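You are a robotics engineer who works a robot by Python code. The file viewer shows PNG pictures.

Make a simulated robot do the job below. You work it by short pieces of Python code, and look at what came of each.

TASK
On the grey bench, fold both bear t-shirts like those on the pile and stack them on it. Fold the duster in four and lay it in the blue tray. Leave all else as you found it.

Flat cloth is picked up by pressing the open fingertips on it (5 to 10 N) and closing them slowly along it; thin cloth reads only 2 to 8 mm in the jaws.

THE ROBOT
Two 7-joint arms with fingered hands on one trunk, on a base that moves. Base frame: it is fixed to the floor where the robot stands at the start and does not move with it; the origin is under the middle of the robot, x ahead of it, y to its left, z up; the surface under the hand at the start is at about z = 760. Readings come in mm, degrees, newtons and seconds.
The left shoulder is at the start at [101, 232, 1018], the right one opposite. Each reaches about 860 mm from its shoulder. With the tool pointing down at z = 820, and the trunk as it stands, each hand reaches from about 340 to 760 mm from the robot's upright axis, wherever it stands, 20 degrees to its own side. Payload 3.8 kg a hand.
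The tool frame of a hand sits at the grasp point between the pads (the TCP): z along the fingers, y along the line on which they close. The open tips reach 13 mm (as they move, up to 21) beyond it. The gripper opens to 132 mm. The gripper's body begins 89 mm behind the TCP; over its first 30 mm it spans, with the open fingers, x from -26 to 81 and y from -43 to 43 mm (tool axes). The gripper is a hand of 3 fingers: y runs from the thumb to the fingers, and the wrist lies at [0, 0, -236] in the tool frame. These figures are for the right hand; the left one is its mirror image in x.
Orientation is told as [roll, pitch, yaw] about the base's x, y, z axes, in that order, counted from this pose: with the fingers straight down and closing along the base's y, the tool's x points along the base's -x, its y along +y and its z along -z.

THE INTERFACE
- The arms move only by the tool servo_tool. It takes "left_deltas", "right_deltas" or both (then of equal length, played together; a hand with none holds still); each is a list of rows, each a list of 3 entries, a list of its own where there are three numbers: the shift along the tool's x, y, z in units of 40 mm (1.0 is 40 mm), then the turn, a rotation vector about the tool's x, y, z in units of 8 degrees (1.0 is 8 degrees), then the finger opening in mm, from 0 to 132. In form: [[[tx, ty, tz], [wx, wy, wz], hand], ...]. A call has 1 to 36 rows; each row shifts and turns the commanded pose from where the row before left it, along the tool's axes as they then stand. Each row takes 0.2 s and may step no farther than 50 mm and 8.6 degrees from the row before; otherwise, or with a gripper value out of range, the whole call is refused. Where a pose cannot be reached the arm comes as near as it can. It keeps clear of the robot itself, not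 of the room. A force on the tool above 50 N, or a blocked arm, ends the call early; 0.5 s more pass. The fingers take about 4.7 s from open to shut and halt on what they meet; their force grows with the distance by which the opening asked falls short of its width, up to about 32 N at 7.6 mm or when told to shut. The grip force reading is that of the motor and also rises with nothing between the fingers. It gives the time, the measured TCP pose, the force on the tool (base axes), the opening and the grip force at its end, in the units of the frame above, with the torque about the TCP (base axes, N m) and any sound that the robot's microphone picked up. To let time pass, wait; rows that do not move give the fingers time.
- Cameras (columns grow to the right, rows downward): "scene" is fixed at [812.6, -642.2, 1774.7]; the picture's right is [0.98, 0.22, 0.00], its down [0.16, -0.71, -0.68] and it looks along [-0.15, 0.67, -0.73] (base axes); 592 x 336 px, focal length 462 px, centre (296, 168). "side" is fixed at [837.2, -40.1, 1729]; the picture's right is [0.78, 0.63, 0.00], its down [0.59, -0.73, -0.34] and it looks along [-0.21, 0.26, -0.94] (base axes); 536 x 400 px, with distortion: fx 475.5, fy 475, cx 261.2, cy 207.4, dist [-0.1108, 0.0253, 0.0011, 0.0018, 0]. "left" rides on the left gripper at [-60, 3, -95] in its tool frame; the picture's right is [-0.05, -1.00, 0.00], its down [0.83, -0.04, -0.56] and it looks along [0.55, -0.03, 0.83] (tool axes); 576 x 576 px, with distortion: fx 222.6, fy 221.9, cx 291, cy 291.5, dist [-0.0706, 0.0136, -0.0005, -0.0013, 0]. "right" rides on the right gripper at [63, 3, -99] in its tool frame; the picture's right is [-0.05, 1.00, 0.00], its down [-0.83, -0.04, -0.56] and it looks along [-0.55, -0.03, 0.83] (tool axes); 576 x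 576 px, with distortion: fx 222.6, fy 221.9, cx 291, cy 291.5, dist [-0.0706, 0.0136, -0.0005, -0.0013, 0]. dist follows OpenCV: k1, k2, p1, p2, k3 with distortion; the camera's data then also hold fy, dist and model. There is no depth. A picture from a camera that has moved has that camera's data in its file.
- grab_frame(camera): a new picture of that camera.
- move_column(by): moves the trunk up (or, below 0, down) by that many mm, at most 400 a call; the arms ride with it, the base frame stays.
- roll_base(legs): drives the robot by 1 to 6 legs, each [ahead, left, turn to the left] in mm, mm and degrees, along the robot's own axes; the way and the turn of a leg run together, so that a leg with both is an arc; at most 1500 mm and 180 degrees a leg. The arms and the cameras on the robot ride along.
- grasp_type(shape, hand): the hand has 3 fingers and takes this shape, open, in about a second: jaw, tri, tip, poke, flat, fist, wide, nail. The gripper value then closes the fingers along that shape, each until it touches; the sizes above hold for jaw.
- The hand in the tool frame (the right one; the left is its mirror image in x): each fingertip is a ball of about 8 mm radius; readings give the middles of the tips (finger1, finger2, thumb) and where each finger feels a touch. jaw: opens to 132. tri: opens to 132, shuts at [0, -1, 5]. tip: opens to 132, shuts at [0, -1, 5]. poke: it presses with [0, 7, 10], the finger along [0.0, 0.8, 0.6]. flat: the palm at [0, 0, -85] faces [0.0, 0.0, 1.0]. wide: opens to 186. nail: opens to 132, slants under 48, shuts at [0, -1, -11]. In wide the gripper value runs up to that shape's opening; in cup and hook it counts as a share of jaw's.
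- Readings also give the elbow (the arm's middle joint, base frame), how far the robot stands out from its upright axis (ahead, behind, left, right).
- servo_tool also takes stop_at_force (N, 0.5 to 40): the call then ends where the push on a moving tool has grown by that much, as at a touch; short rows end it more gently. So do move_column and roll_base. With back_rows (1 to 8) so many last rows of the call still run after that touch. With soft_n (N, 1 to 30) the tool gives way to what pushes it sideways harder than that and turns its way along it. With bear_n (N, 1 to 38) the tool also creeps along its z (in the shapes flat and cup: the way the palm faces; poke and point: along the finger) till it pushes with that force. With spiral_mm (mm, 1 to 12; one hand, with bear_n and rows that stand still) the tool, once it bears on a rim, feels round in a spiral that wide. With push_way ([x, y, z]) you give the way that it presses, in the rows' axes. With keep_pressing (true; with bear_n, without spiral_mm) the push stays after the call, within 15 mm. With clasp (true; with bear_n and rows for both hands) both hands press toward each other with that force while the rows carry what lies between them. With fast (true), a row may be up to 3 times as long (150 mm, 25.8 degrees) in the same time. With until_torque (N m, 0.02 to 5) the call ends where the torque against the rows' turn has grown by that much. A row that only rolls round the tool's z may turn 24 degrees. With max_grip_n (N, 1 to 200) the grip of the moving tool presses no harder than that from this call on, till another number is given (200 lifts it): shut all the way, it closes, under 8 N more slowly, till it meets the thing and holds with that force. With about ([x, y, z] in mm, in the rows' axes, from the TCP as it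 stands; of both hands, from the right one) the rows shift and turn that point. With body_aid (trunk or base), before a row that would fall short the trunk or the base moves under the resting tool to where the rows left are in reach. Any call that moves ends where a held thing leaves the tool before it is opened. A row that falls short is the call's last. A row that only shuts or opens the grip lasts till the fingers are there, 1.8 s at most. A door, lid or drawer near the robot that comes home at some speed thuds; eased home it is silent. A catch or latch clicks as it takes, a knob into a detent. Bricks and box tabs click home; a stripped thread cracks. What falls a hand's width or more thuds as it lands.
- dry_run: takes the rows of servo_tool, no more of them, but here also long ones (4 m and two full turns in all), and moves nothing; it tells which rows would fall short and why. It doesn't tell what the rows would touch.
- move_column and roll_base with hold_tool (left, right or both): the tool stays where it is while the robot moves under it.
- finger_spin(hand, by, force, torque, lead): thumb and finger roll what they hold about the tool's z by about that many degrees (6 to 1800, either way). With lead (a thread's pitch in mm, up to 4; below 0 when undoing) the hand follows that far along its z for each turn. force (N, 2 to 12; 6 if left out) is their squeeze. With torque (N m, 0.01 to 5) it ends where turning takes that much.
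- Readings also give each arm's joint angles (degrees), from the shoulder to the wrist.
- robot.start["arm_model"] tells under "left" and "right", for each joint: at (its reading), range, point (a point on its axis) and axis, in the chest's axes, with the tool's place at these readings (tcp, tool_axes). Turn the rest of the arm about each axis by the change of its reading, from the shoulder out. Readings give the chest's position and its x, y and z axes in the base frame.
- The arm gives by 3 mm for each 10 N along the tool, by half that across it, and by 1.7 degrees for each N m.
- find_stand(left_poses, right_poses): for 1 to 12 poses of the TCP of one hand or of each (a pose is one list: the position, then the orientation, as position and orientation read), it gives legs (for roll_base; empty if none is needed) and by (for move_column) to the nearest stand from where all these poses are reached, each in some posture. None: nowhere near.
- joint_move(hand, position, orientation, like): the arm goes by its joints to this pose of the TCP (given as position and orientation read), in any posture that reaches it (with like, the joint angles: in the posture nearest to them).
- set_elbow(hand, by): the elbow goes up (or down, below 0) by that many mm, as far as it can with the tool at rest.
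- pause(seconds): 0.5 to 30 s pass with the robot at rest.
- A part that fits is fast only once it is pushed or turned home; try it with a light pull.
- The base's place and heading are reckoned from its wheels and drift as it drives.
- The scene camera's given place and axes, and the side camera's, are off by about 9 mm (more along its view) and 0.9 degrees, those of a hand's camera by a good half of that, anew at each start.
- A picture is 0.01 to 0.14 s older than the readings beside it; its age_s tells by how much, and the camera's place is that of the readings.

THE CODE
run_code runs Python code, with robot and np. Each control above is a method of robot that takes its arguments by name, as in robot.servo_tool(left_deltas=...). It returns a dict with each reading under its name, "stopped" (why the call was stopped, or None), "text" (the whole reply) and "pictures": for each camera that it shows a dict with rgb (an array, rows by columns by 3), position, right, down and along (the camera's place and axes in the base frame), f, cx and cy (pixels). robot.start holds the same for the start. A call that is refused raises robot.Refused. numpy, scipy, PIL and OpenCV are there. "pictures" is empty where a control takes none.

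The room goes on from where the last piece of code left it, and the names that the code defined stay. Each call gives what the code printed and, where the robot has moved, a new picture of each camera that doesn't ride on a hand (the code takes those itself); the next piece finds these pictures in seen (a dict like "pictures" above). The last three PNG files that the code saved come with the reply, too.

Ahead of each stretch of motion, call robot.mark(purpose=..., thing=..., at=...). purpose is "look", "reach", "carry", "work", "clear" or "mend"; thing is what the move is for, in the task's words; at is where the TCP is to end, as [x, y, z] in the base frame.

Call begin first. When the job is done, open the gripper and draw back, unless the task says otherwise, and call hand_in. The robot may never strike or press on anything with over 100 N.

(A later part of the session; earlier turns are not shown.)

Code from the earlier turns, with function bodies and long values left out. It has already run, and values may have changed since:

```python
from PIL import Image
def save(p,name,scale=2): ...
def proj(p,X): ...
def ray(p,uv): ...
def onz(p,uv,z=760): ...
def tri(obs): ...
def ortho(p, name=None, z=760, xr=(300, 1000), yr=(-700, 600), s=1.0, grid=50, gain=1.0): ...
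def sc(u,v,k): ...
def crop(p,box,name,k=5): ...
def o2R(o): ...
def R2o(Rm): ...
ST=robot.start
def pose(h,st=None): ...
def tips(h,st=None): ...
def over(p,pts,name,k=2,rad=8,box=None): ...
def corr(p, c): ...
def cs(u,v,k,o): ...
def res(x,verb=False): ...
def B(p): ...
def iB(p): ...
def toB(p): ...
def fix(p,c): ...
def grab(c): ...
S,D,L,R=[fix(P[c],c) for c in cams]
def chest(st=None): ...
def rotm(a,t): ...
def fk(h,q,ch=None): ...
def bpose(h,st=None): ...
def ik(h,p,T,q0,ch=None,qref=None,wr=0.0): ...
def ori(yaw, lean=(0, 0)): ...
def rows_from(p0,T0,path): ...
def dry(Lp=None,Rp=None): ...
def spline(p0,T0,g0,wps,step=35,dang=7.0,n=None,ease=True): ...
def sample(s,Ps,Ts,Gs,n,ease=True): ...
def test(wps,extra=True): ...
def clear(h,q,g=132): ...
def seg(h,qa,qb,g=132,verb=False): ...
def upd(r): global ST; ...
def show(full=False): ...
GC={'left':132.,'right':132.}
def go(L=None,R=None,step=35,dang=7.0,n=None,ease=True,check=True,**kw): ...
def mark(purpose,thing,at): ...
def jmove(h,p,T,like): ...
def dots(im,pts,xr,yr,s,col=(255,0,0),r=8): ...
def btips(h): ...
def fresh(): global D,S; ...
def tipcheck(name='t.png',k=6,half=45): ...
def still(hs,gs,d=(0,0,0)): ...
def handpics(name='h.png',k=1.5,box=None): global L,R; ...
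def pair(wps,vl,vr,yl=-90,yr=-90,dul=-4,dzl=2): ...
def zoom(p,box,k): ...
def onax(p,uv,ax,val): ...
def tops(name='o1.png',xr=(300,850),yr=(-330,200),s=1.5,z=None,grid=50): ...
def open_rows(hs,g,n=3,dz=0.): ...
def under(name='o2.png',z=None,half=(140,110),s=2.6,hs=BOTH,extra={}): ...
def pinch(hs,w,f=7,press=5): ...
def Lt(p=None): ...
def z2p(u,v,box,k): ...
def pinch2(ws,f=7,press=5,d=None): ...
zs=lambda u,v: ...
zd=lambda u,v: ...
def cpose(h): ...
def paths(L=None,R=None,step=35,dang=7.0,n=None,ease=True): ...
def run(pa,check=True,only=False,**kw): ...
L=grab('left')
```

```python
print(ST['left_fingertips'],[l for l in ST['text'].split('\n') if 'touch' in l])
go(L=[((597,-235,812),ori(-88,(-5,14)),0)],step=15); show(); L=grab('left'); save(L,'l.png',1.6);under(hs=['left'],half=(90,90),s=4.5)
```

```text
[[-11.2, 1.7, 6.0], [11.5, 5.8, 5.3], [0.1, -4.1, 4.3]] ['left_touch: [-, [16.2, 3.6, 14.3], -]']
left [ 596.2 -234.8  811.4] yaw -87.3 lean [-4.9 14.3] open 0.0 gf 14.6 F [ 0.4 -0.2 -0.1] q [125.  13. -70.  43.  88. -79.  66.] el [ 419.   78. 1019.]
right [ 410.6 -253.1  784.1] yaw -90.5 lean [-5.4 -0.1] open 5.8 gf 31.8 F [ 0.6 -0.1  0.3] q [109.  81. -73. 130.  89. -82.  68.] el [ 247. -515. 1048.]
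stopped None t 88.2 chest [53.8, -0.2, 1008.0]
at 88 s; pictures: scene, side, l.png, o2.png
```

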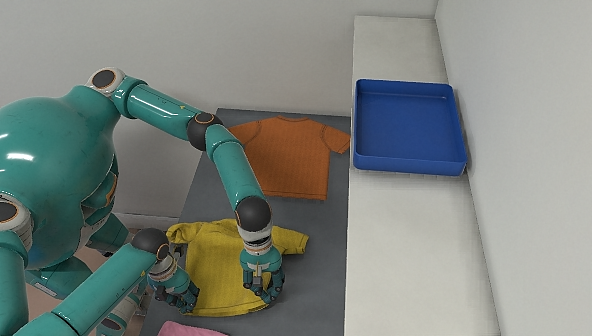

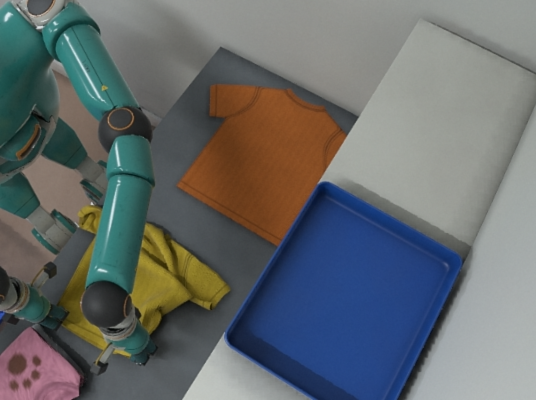

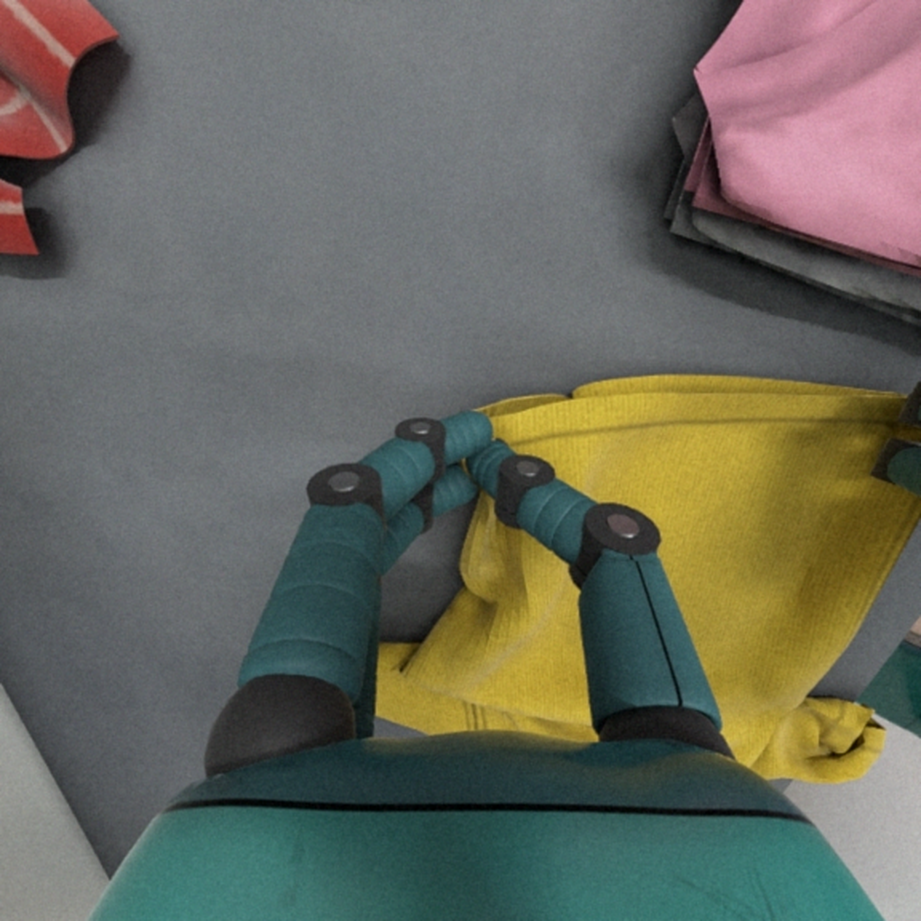

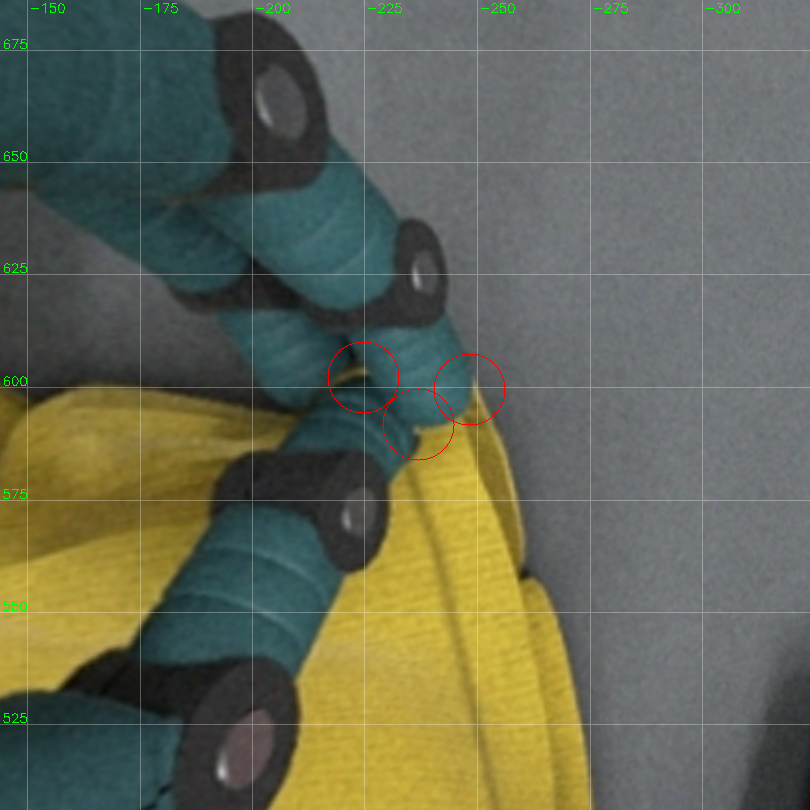

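```python
mark('mend','yellow bear t-shirt',(440,85,1135))
go(L=[((612,-190,900),ori(-88,(-10,18)),0),((630,-50,1050),ori(-90,(-22,22)),0),((636,73,1135),ori(-90,(-28,22)),0)],
   R=[((420,-190,895),ori(-90,(-6,-6)),0),((435,-38,1050),ori(-90,(-10,-22)),0),((440,85,1135),ori(-90,(-12,-32)),0)],step=28)
show(); handpics('h.png',1.3); fresh(); save(S,'s.png',2.3)
```

```text
left [ 637.1   72.  1135.5] yaw -84.4 lean [-27.1  21. ] open 0.0 gf 14.6 F [-0.  -0.1 -0.2] q [137.  66. -55.  81.  94. -93.  57.] el [ 396.  350. 1144.]
right [ 440.8   87.  1134.1] yaw -93.2 lean [-11.2 -31.7] open 5.8 gf 32.4 F [ 0.4 -0.2 -0.1] q [148.  40. -57.  87. 111. -83.  83.] el [ 346. -294. 1184.]
stopped None t 92.9 chest [53.9, -0.1, 1007.6]
at 94 s; pictures: scene, side, h.png, s.png
```

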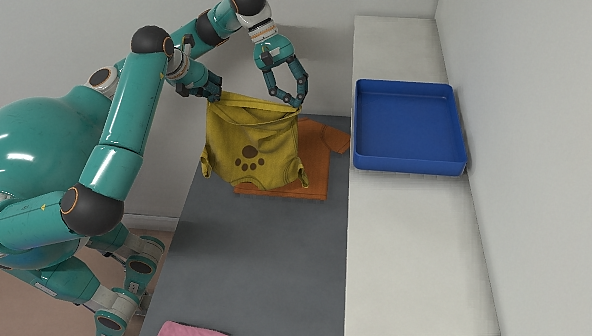

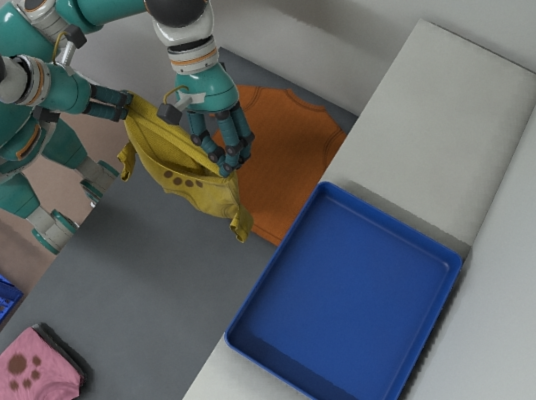

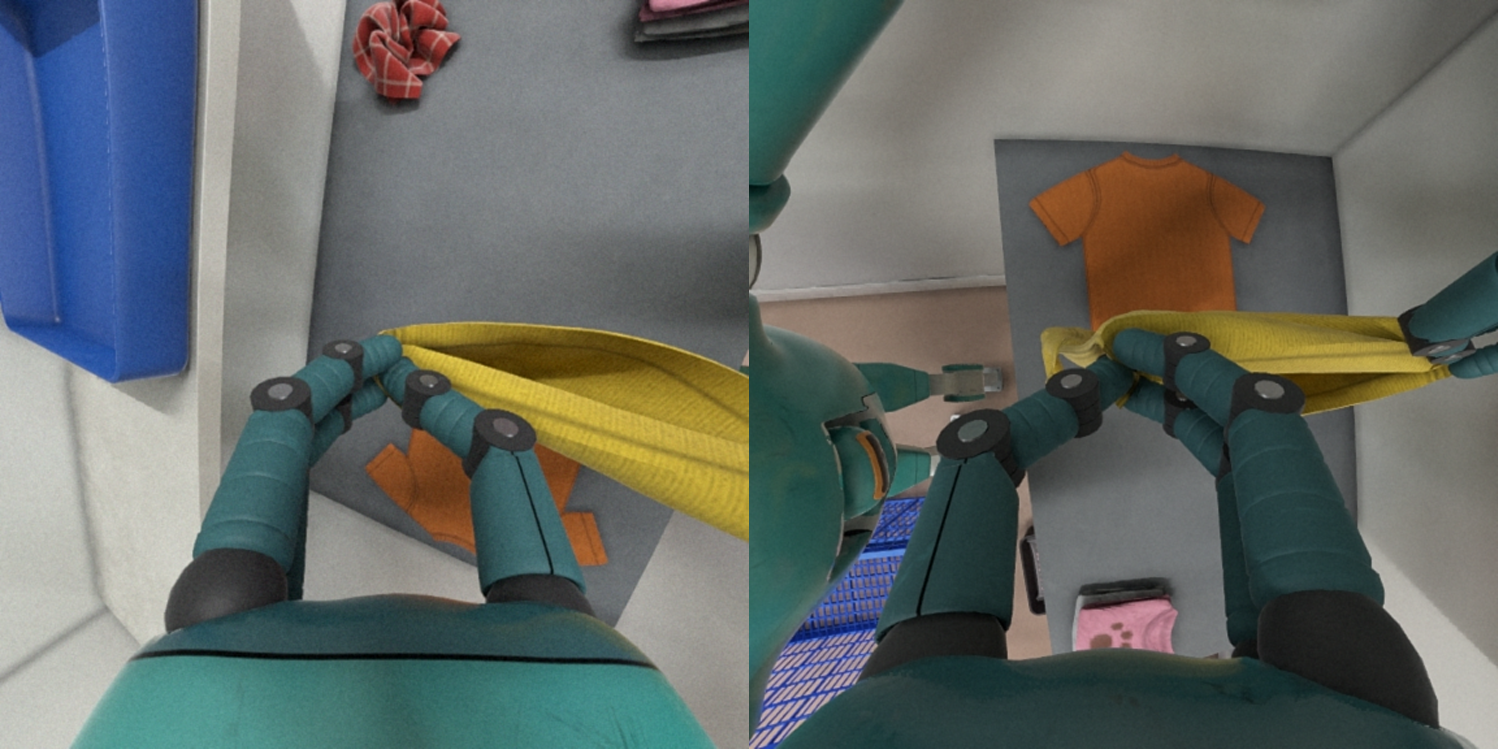

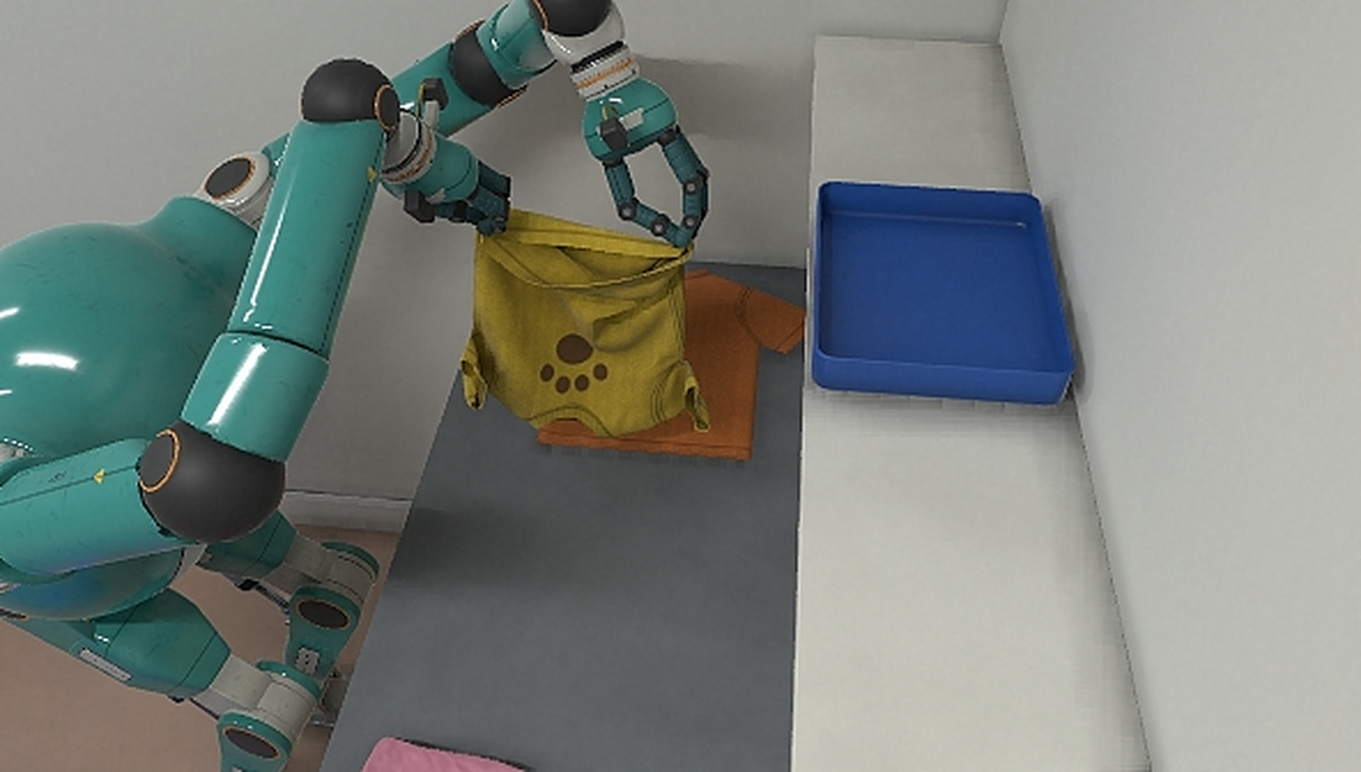

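```python
a=zoom(S,(190,80,320,200),7); b=zoom(D,(110,85,260,253),5)
Image.fromarray(np.clip(np.hstack([a,b])*1.35,0,255).astype(np.uint8)).save('z1.png')
for uv in ((538,432),(612,437),(475,410),(707,431)): print([onax(S,sc(*uv,2.3),1,v).round(0) for v in (60,85,110)])
```

```text
[array([475.,  60., 841.]), array([467.,  85., 811.]), array([459., 110., 782.])]
[array([561.,  60., 842.]), array([556.,  85., 813.]), array([551., 110., 783.])]
[array([406.,  60., 871.]), array([395.,  85., 842.]), array([385., 110., 814.])]
[array([670.,  60., 865.]), array([669.,  85., 836.]), array([667., 110., 808.])]
at 94 s; pictures: z1.png
```

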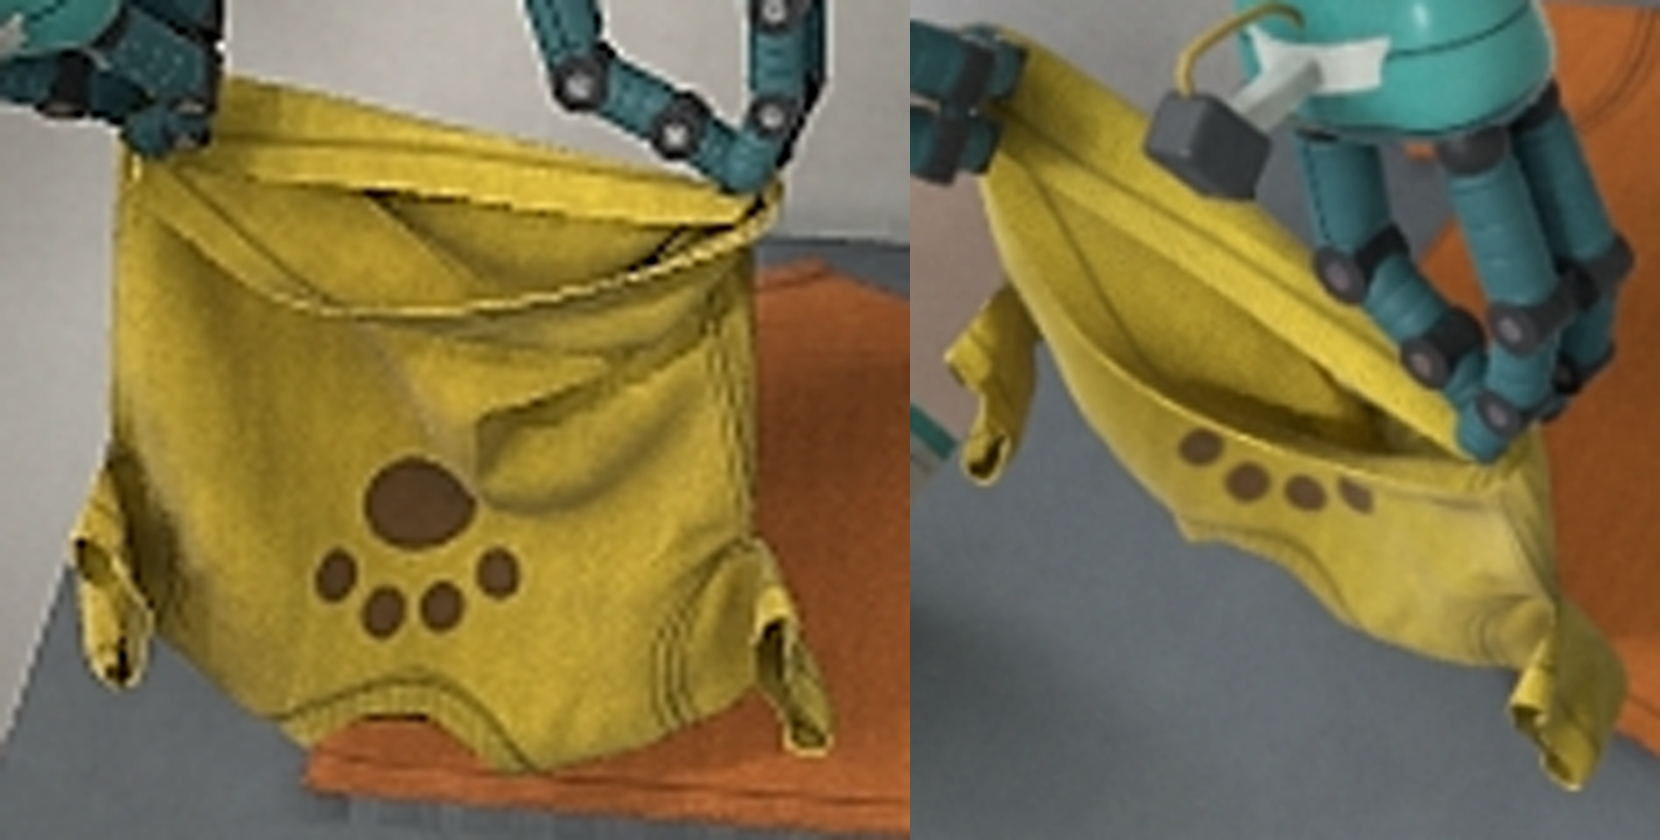

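```python
mark('mend','yellow bear t-shirt',(445,-252,786))
go(L=[((642,66,1098),ori(-90,(-27,22)),0),((646,-72,945),ori(-90,(-22,22)),0),((648,-190,835),ori(-90,(-19,24)),0),((648,-258,786),ori(-90,(-18,26)),0)],
   R=[((443,78,1092),ori(-90,(-11,-30)),0),((445,-62,940),ori(-90,(-8,-18)),0),((446,-182,832),ori(-90,(-4,-5)),0),((446,-252,785),ori(-90,(-2,0)),0)],step=22)
show(); handpics('h.png',1.3); fresh(); tops(xr=(300,780),yr=(-300,150),s=1.9)
```

```text
left [ 648.7 -258.4  785.5] yaw -85.6 lean [-17.3  25.3] open 0.0 gf 14.7 F [-0.3  0.1  0.3] q [118.  16. -70.  50.  76. -60.  68.] el [429. 102. 985.]
right [ 445.  -253.4  784.5] yaw -90.0 lean [-2.1  0.2] open 5.3 gf 31.9 F [1.3 0.5 0.8] q [113.  77. -76. 120.  93. -83.  62.] el [ 269. -499. 1049.]
stopped None t 99.2 chest [54.2, 0.1, 1007.4]
at 99 s; pictures: scene, side, h.png, o1.png
```

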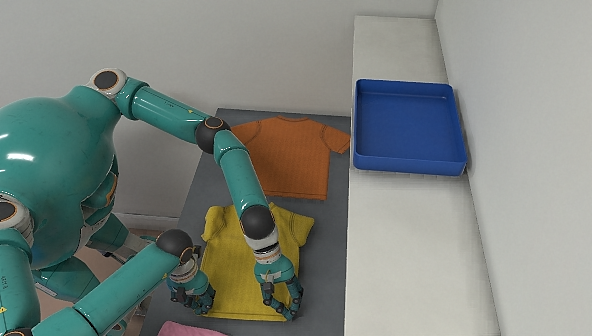

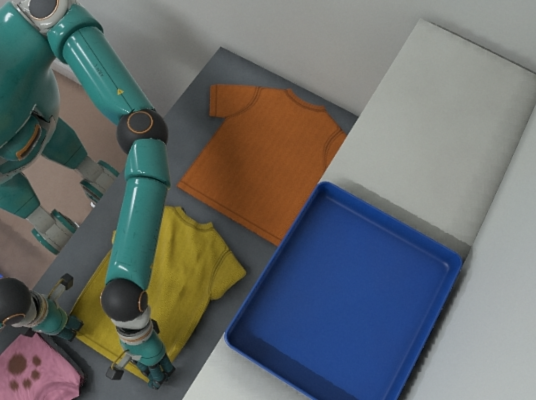

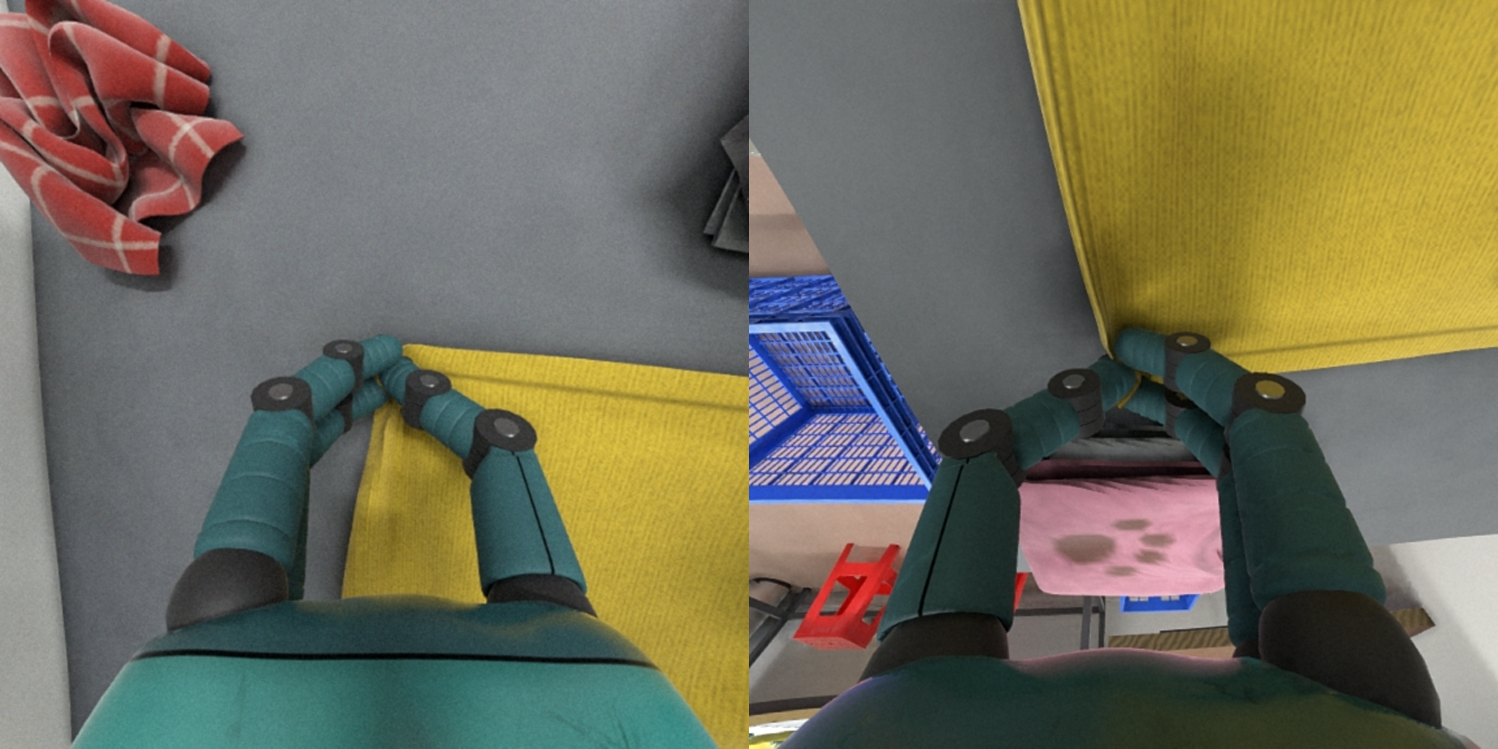

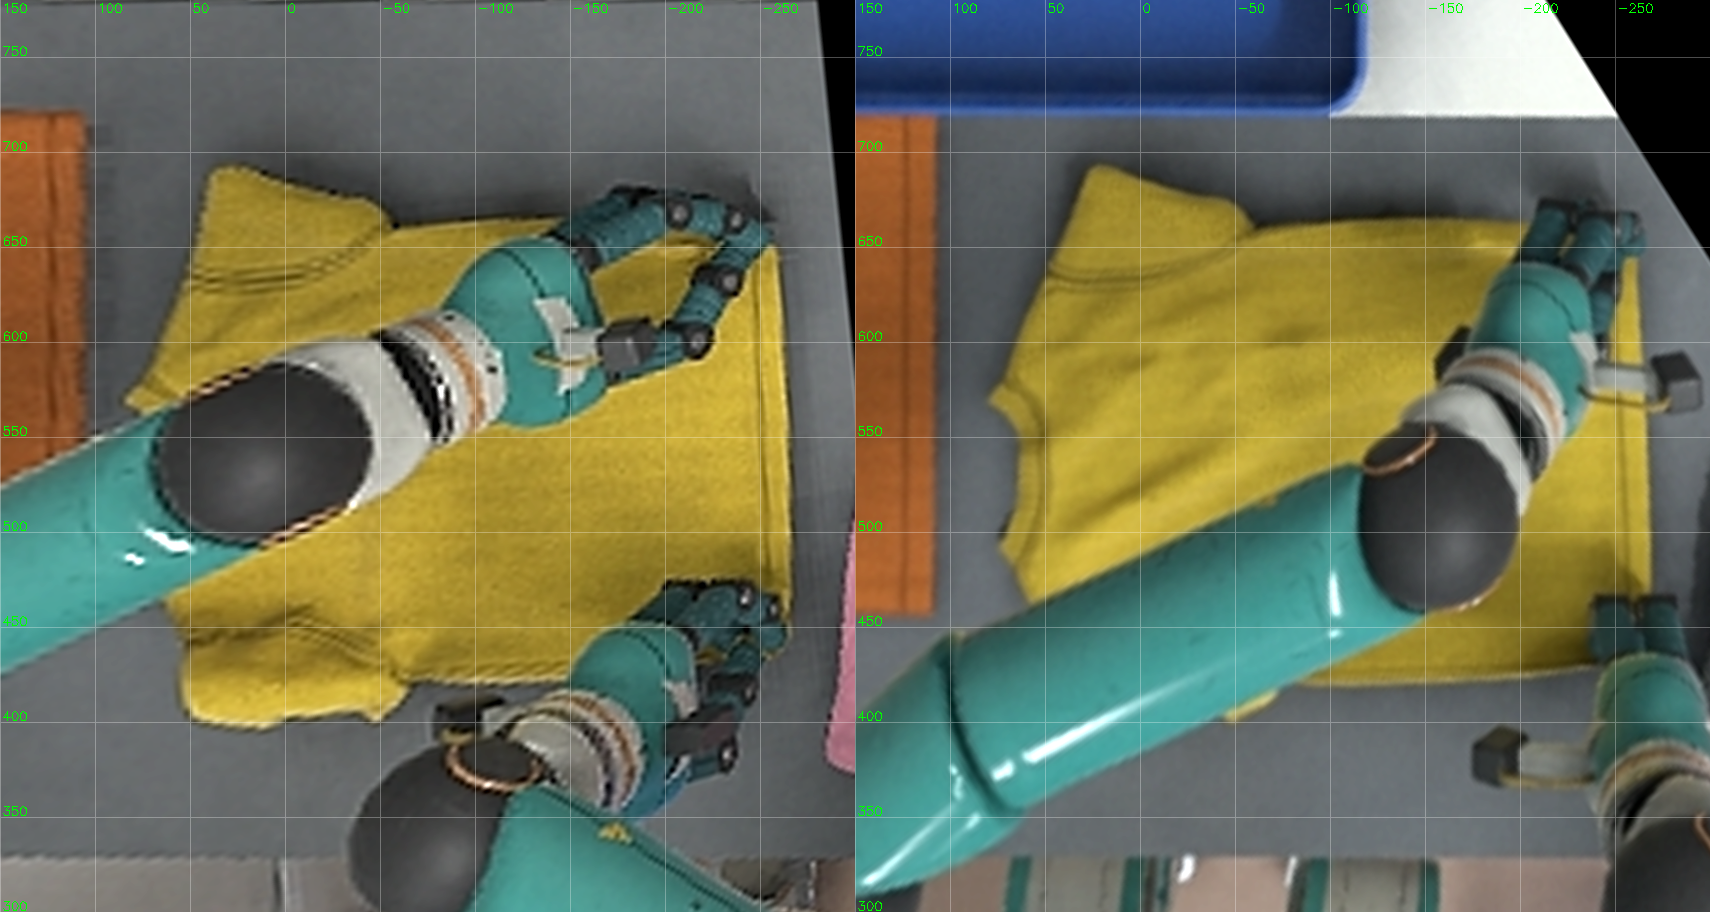

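```python
mark('mend','yellow bear t-shirt',(425,5,840))
r=upd(robot.servo_tool(**still(['left'],[26]))); GC['left']=26
go(L=[((640,-245,830),ori(-90,(-16,23)),26),((520,-90,870),ori(-90,(-5,8)),26),((425,-5,850),ori(-90),26)],step=34); show()
L=grab('left');fresh(); save(L,'l.png',1.6); under(hs=['left'],half=(110,110),s=4); tops(xr=(300,780),yr=(-300,150),s=1.9)
```

```text
left [425.7  -4.1 850.1] yaw -90.2 lean [0.1 0.1] open 27.6 gf 0.2 F [0.4 0.1 0.2] q [120.  52. -66. 116.  99. -96.  99.] el [ 442.  293. 1049.]
right [ 444.8 -253.   785. ] yaw -90.0 lean [-2.1  0.2] open 5.3 gf 31.6 F [0.5 0.  0.1] q [113.  77. -77. 120.  93. -83.  62.] el [ 269. -499. 1050.]
stopped None t 103.5 chest [54.1, 0.0, 1008.7]
at 103 s; pictures: scene, side, l.png, o2.png, o1.png
```

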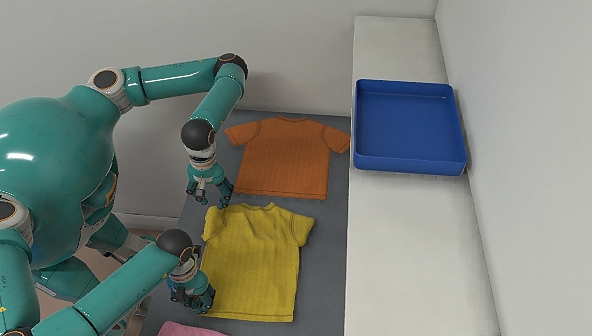

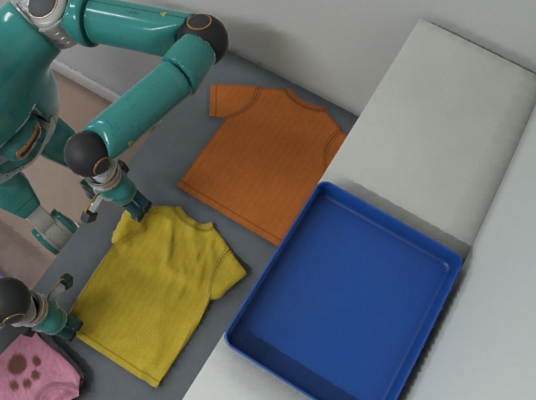

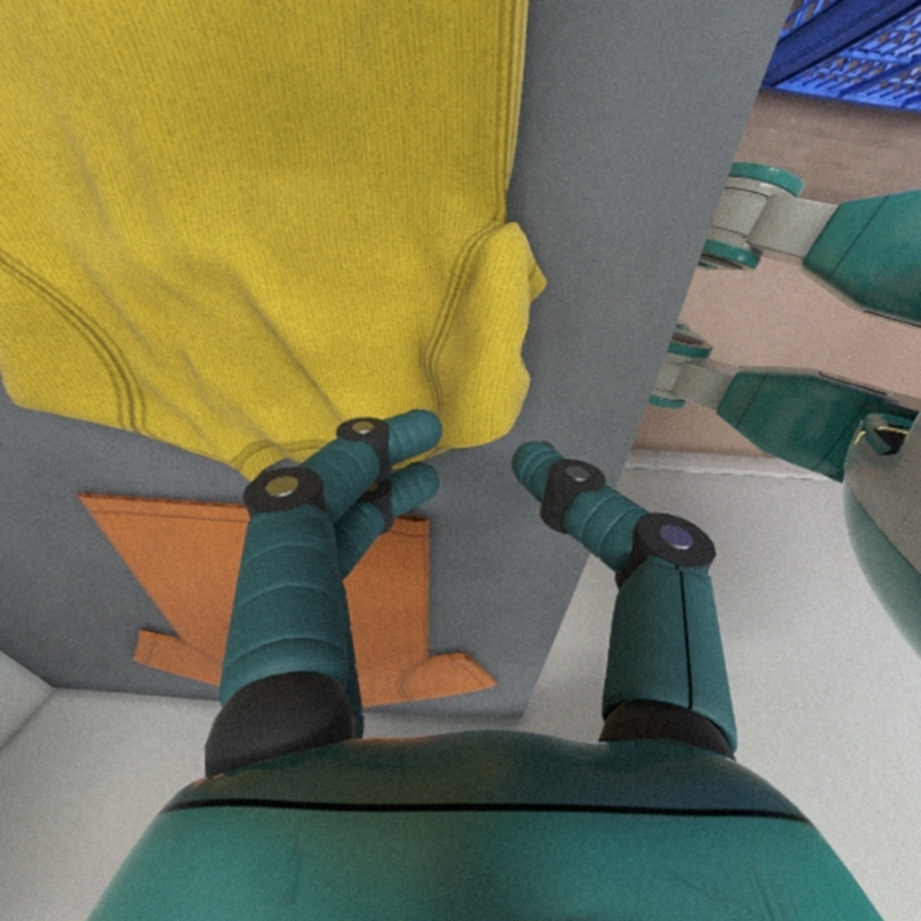

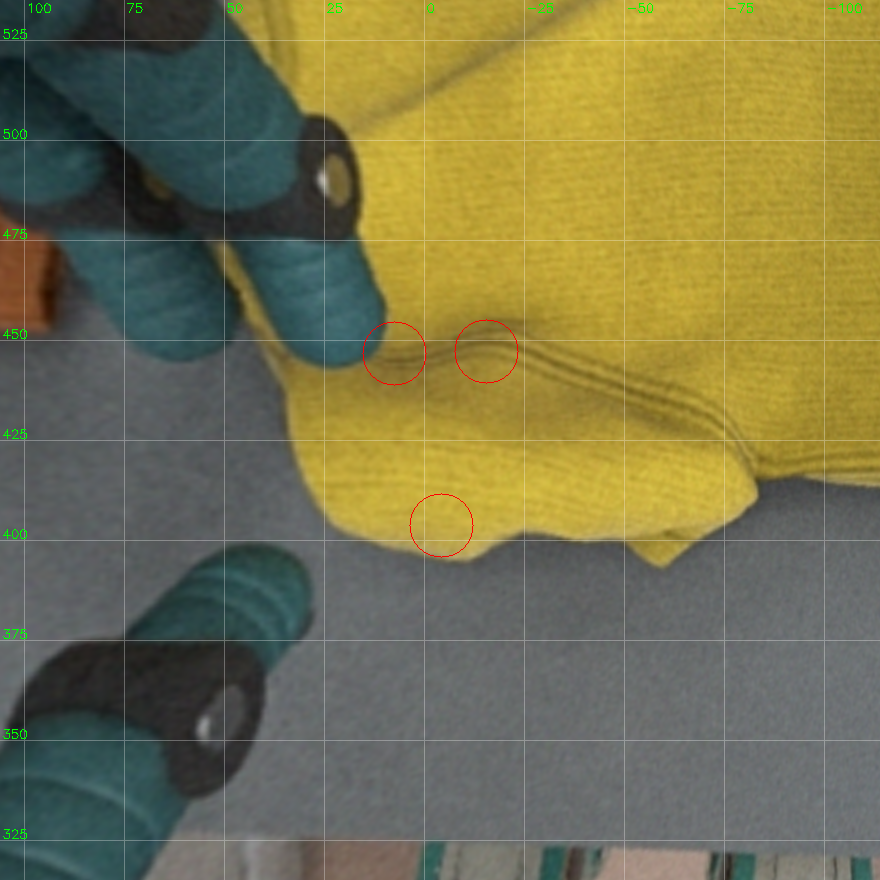

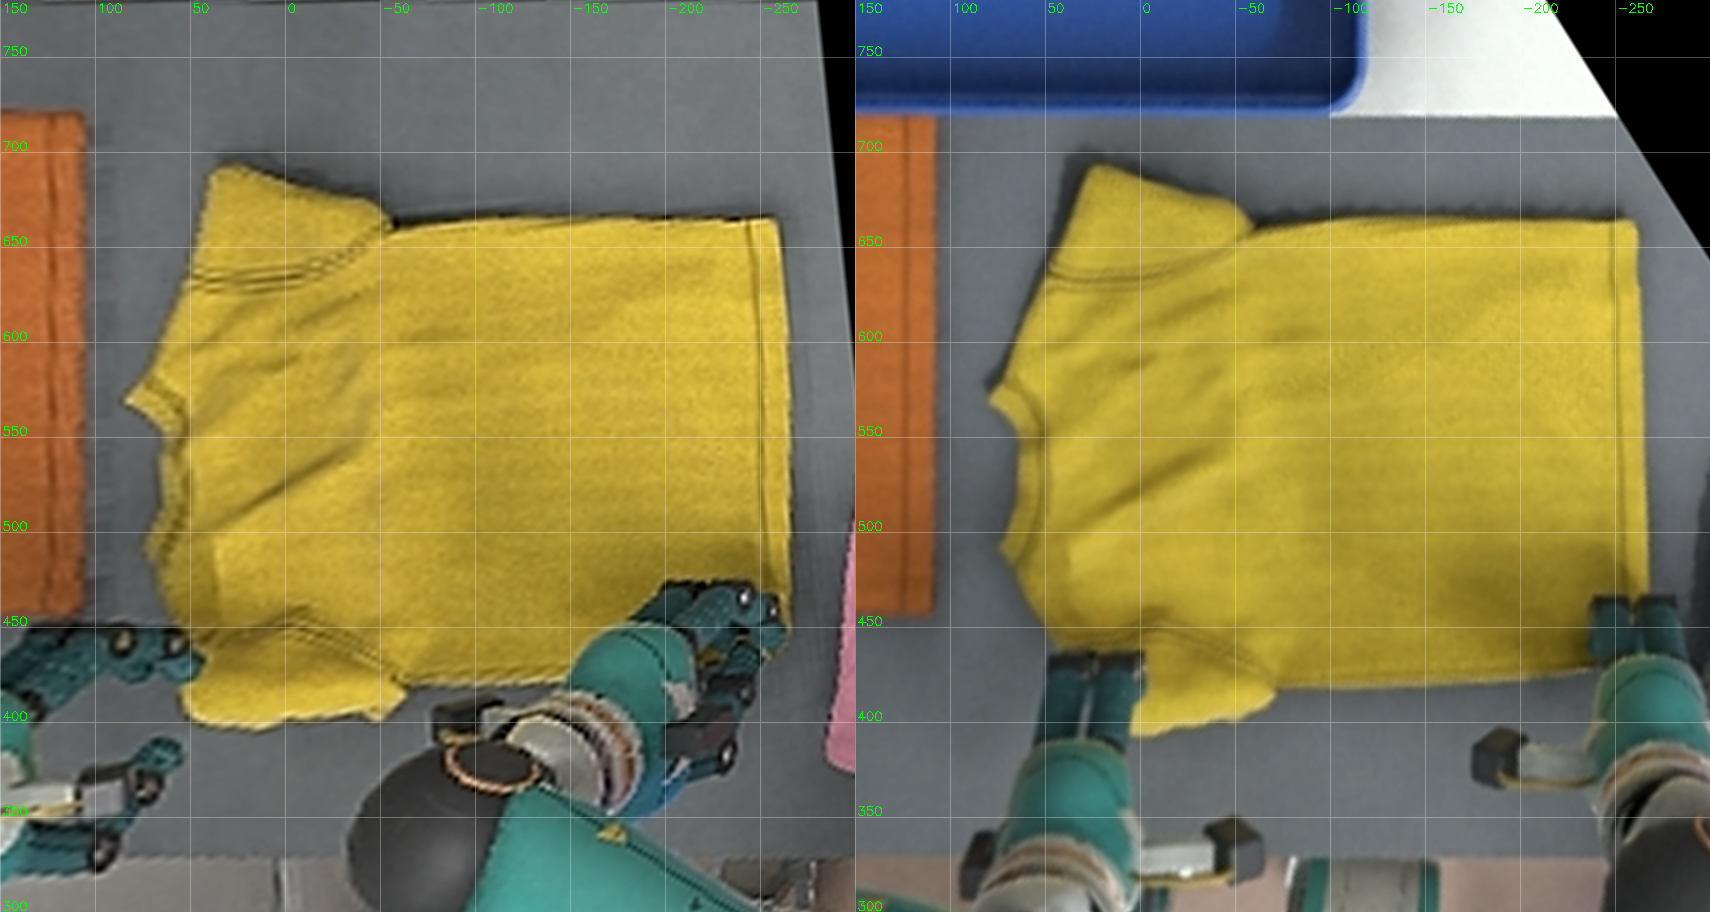

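```python
go(L=[((425,10,786),ori(-90),24)],step=22)
pinch2({'left':24},f=5); show()
go(L=[((424,10,800),ori(-90),0),((420,14,850),ori(-90),0)],step=15); show()
L=grab('left');R=grab('right');fresh(); handpics('h.png',1.3); Image.fromarray(np.clip(np.hstack([zoom(S,(170,150,290,270),7),zoom(D,(70,160,190,280),7)])*1.3,0,255).astype(np.uint8)).save('z1.png')
```

```text
left [424.9   9.4 778.1] yaw -89.8 lean [-0.1  0.2] open 0.0 gf 31.9 F [1.2 0.3 4.3] q [112.  53. -70. 120.  90. -91.  99.] el [ 440.  308. 1007.]
right [ 444.8 -253.   784.8] yaw -90.0 lean [-2.1  0.2] open 4.7 gf 32.0 F [0.5 0.1 0.2] q [113.  77. -77. 119.  93. -83.  62.] el [ 270. -499. 1050.]
stopped None t 109.3 chest [54.1, -0.1, 1008.7]
left [420.6  13.5 850.1] yaw -89.9 lean [-0.1 -0. ] open 0.0 gf 32.0 F [ 0.4 -0.9 -0.5] q [118.  55. -64. 119.  99. -97.  99.] el [ 438.  310. 1045.]
right [ 444.8 -252.9  784.8] yaw -90.0 lean [-2.1  0.2] open 4.7 gf 32.1 F [0.4 0.8 0.4] q [113.  77. -77. 119.  93. -83.  62.] el [ 270. -499. 1050.]
stopped None t 111.1 chest [54.2, -0.1, 1008.7]
at 111 s; pictures: scene, side, h.png, z1.png
```

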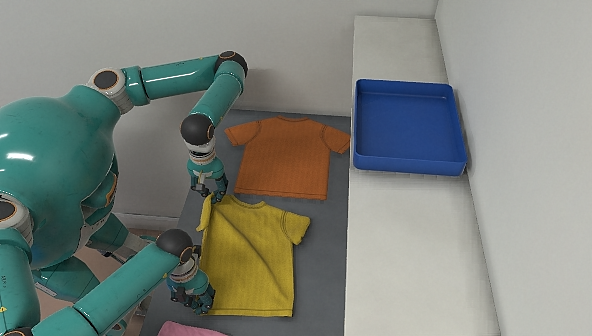

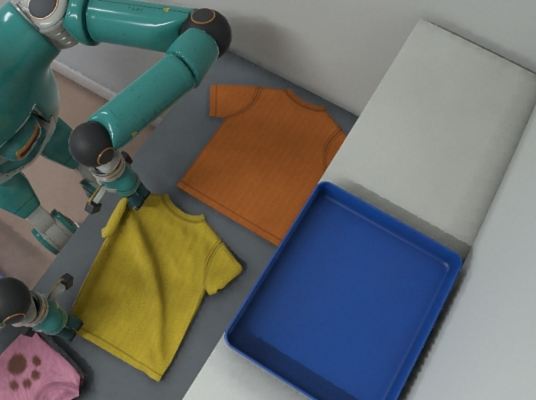

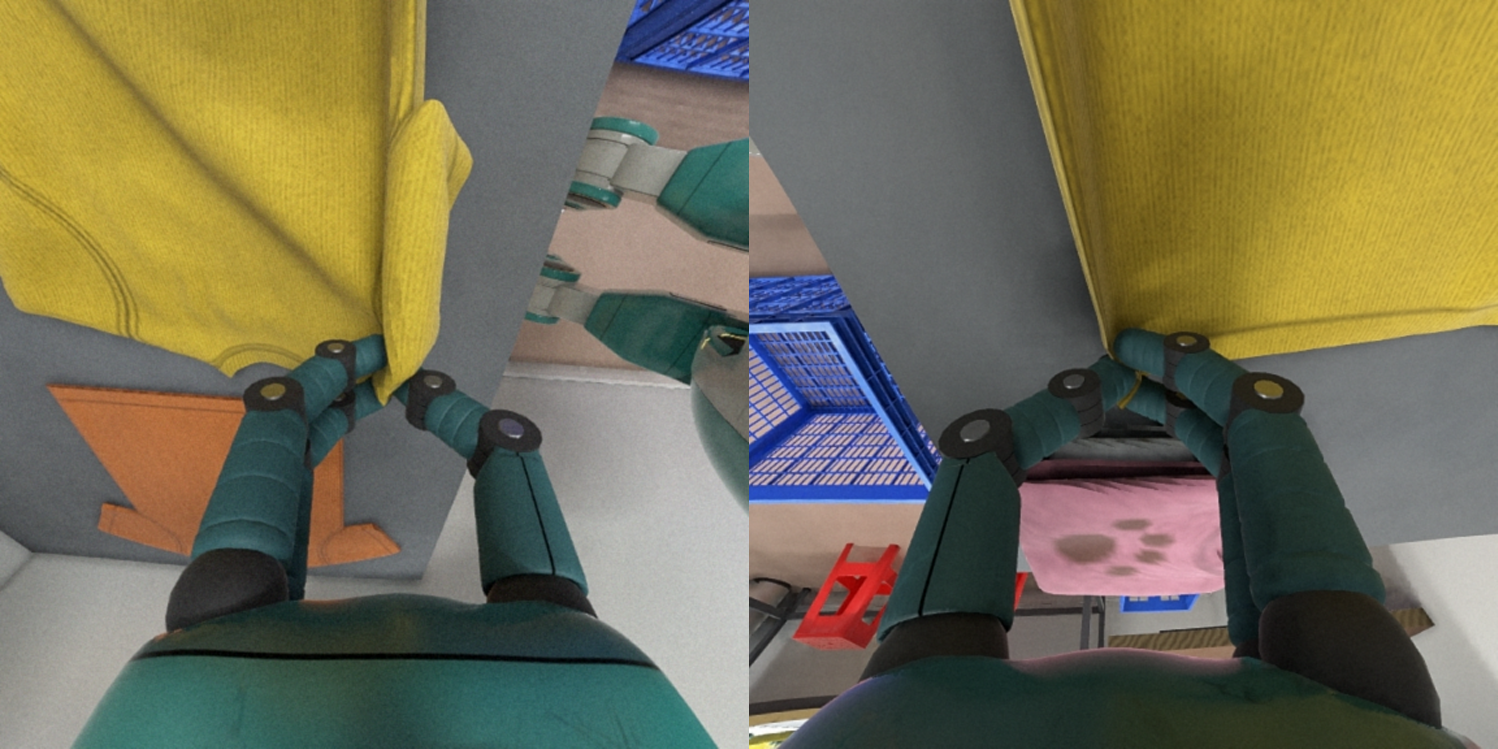

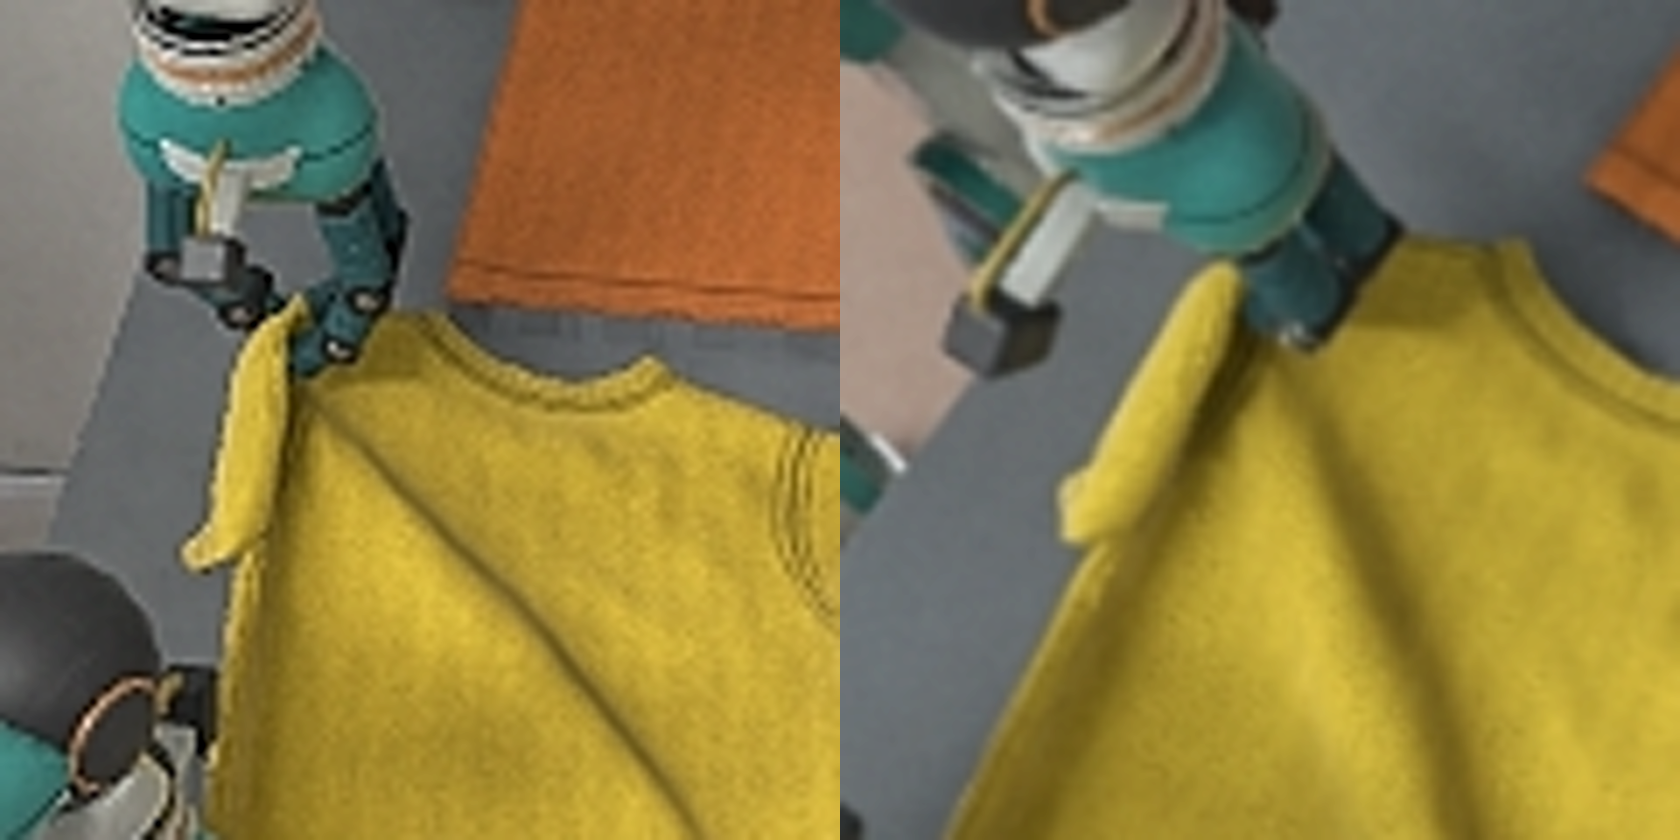

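```python
mark('work','yellow bear t-shirt',(492,-252,788))
go(L=[((424,13,818),ori(-90,(2,0)),0),((458,11,814),ori(-90,(12,0)),0),((496,10,792),ori(-90,(24,0)),0)],
   R=[((446,-252,797),ori(-90,(2,0)),0),((467,-252,802),ori(-90,(12,0)),0),((491,-252,789),ori(-90,(24,0)),0)],step=12,dang=5)
show(); handpics('h.png',1.3); fresh(); tops(xr=(300,780),yr=(-300,150),s=1.9)
```

```text
left [494.8  10.2 791.9] yaw -90.3 lean [24.2 -0.2] open 0.0 gf 32.2 F [ 0.3 -0.1  0.4] q [ 111.   46.  -68.   81.  109. -102.   70.] el [448. 271. 993.]
right [ 490.5 -252.8  788.7] yaw -90.3 lean [24.1 -0. ] open 4.6 gf 32.0 F [0.3 0.7 0.5] q [ 114.   58.  -78.   79.  110. -104.   42.] el [ 343. -423. 1026.]
stopped None t 113.8 chest [53.9, -0.2, 1009.1]
at 114 s; pictures: scene, side, h.png, o1.png
```

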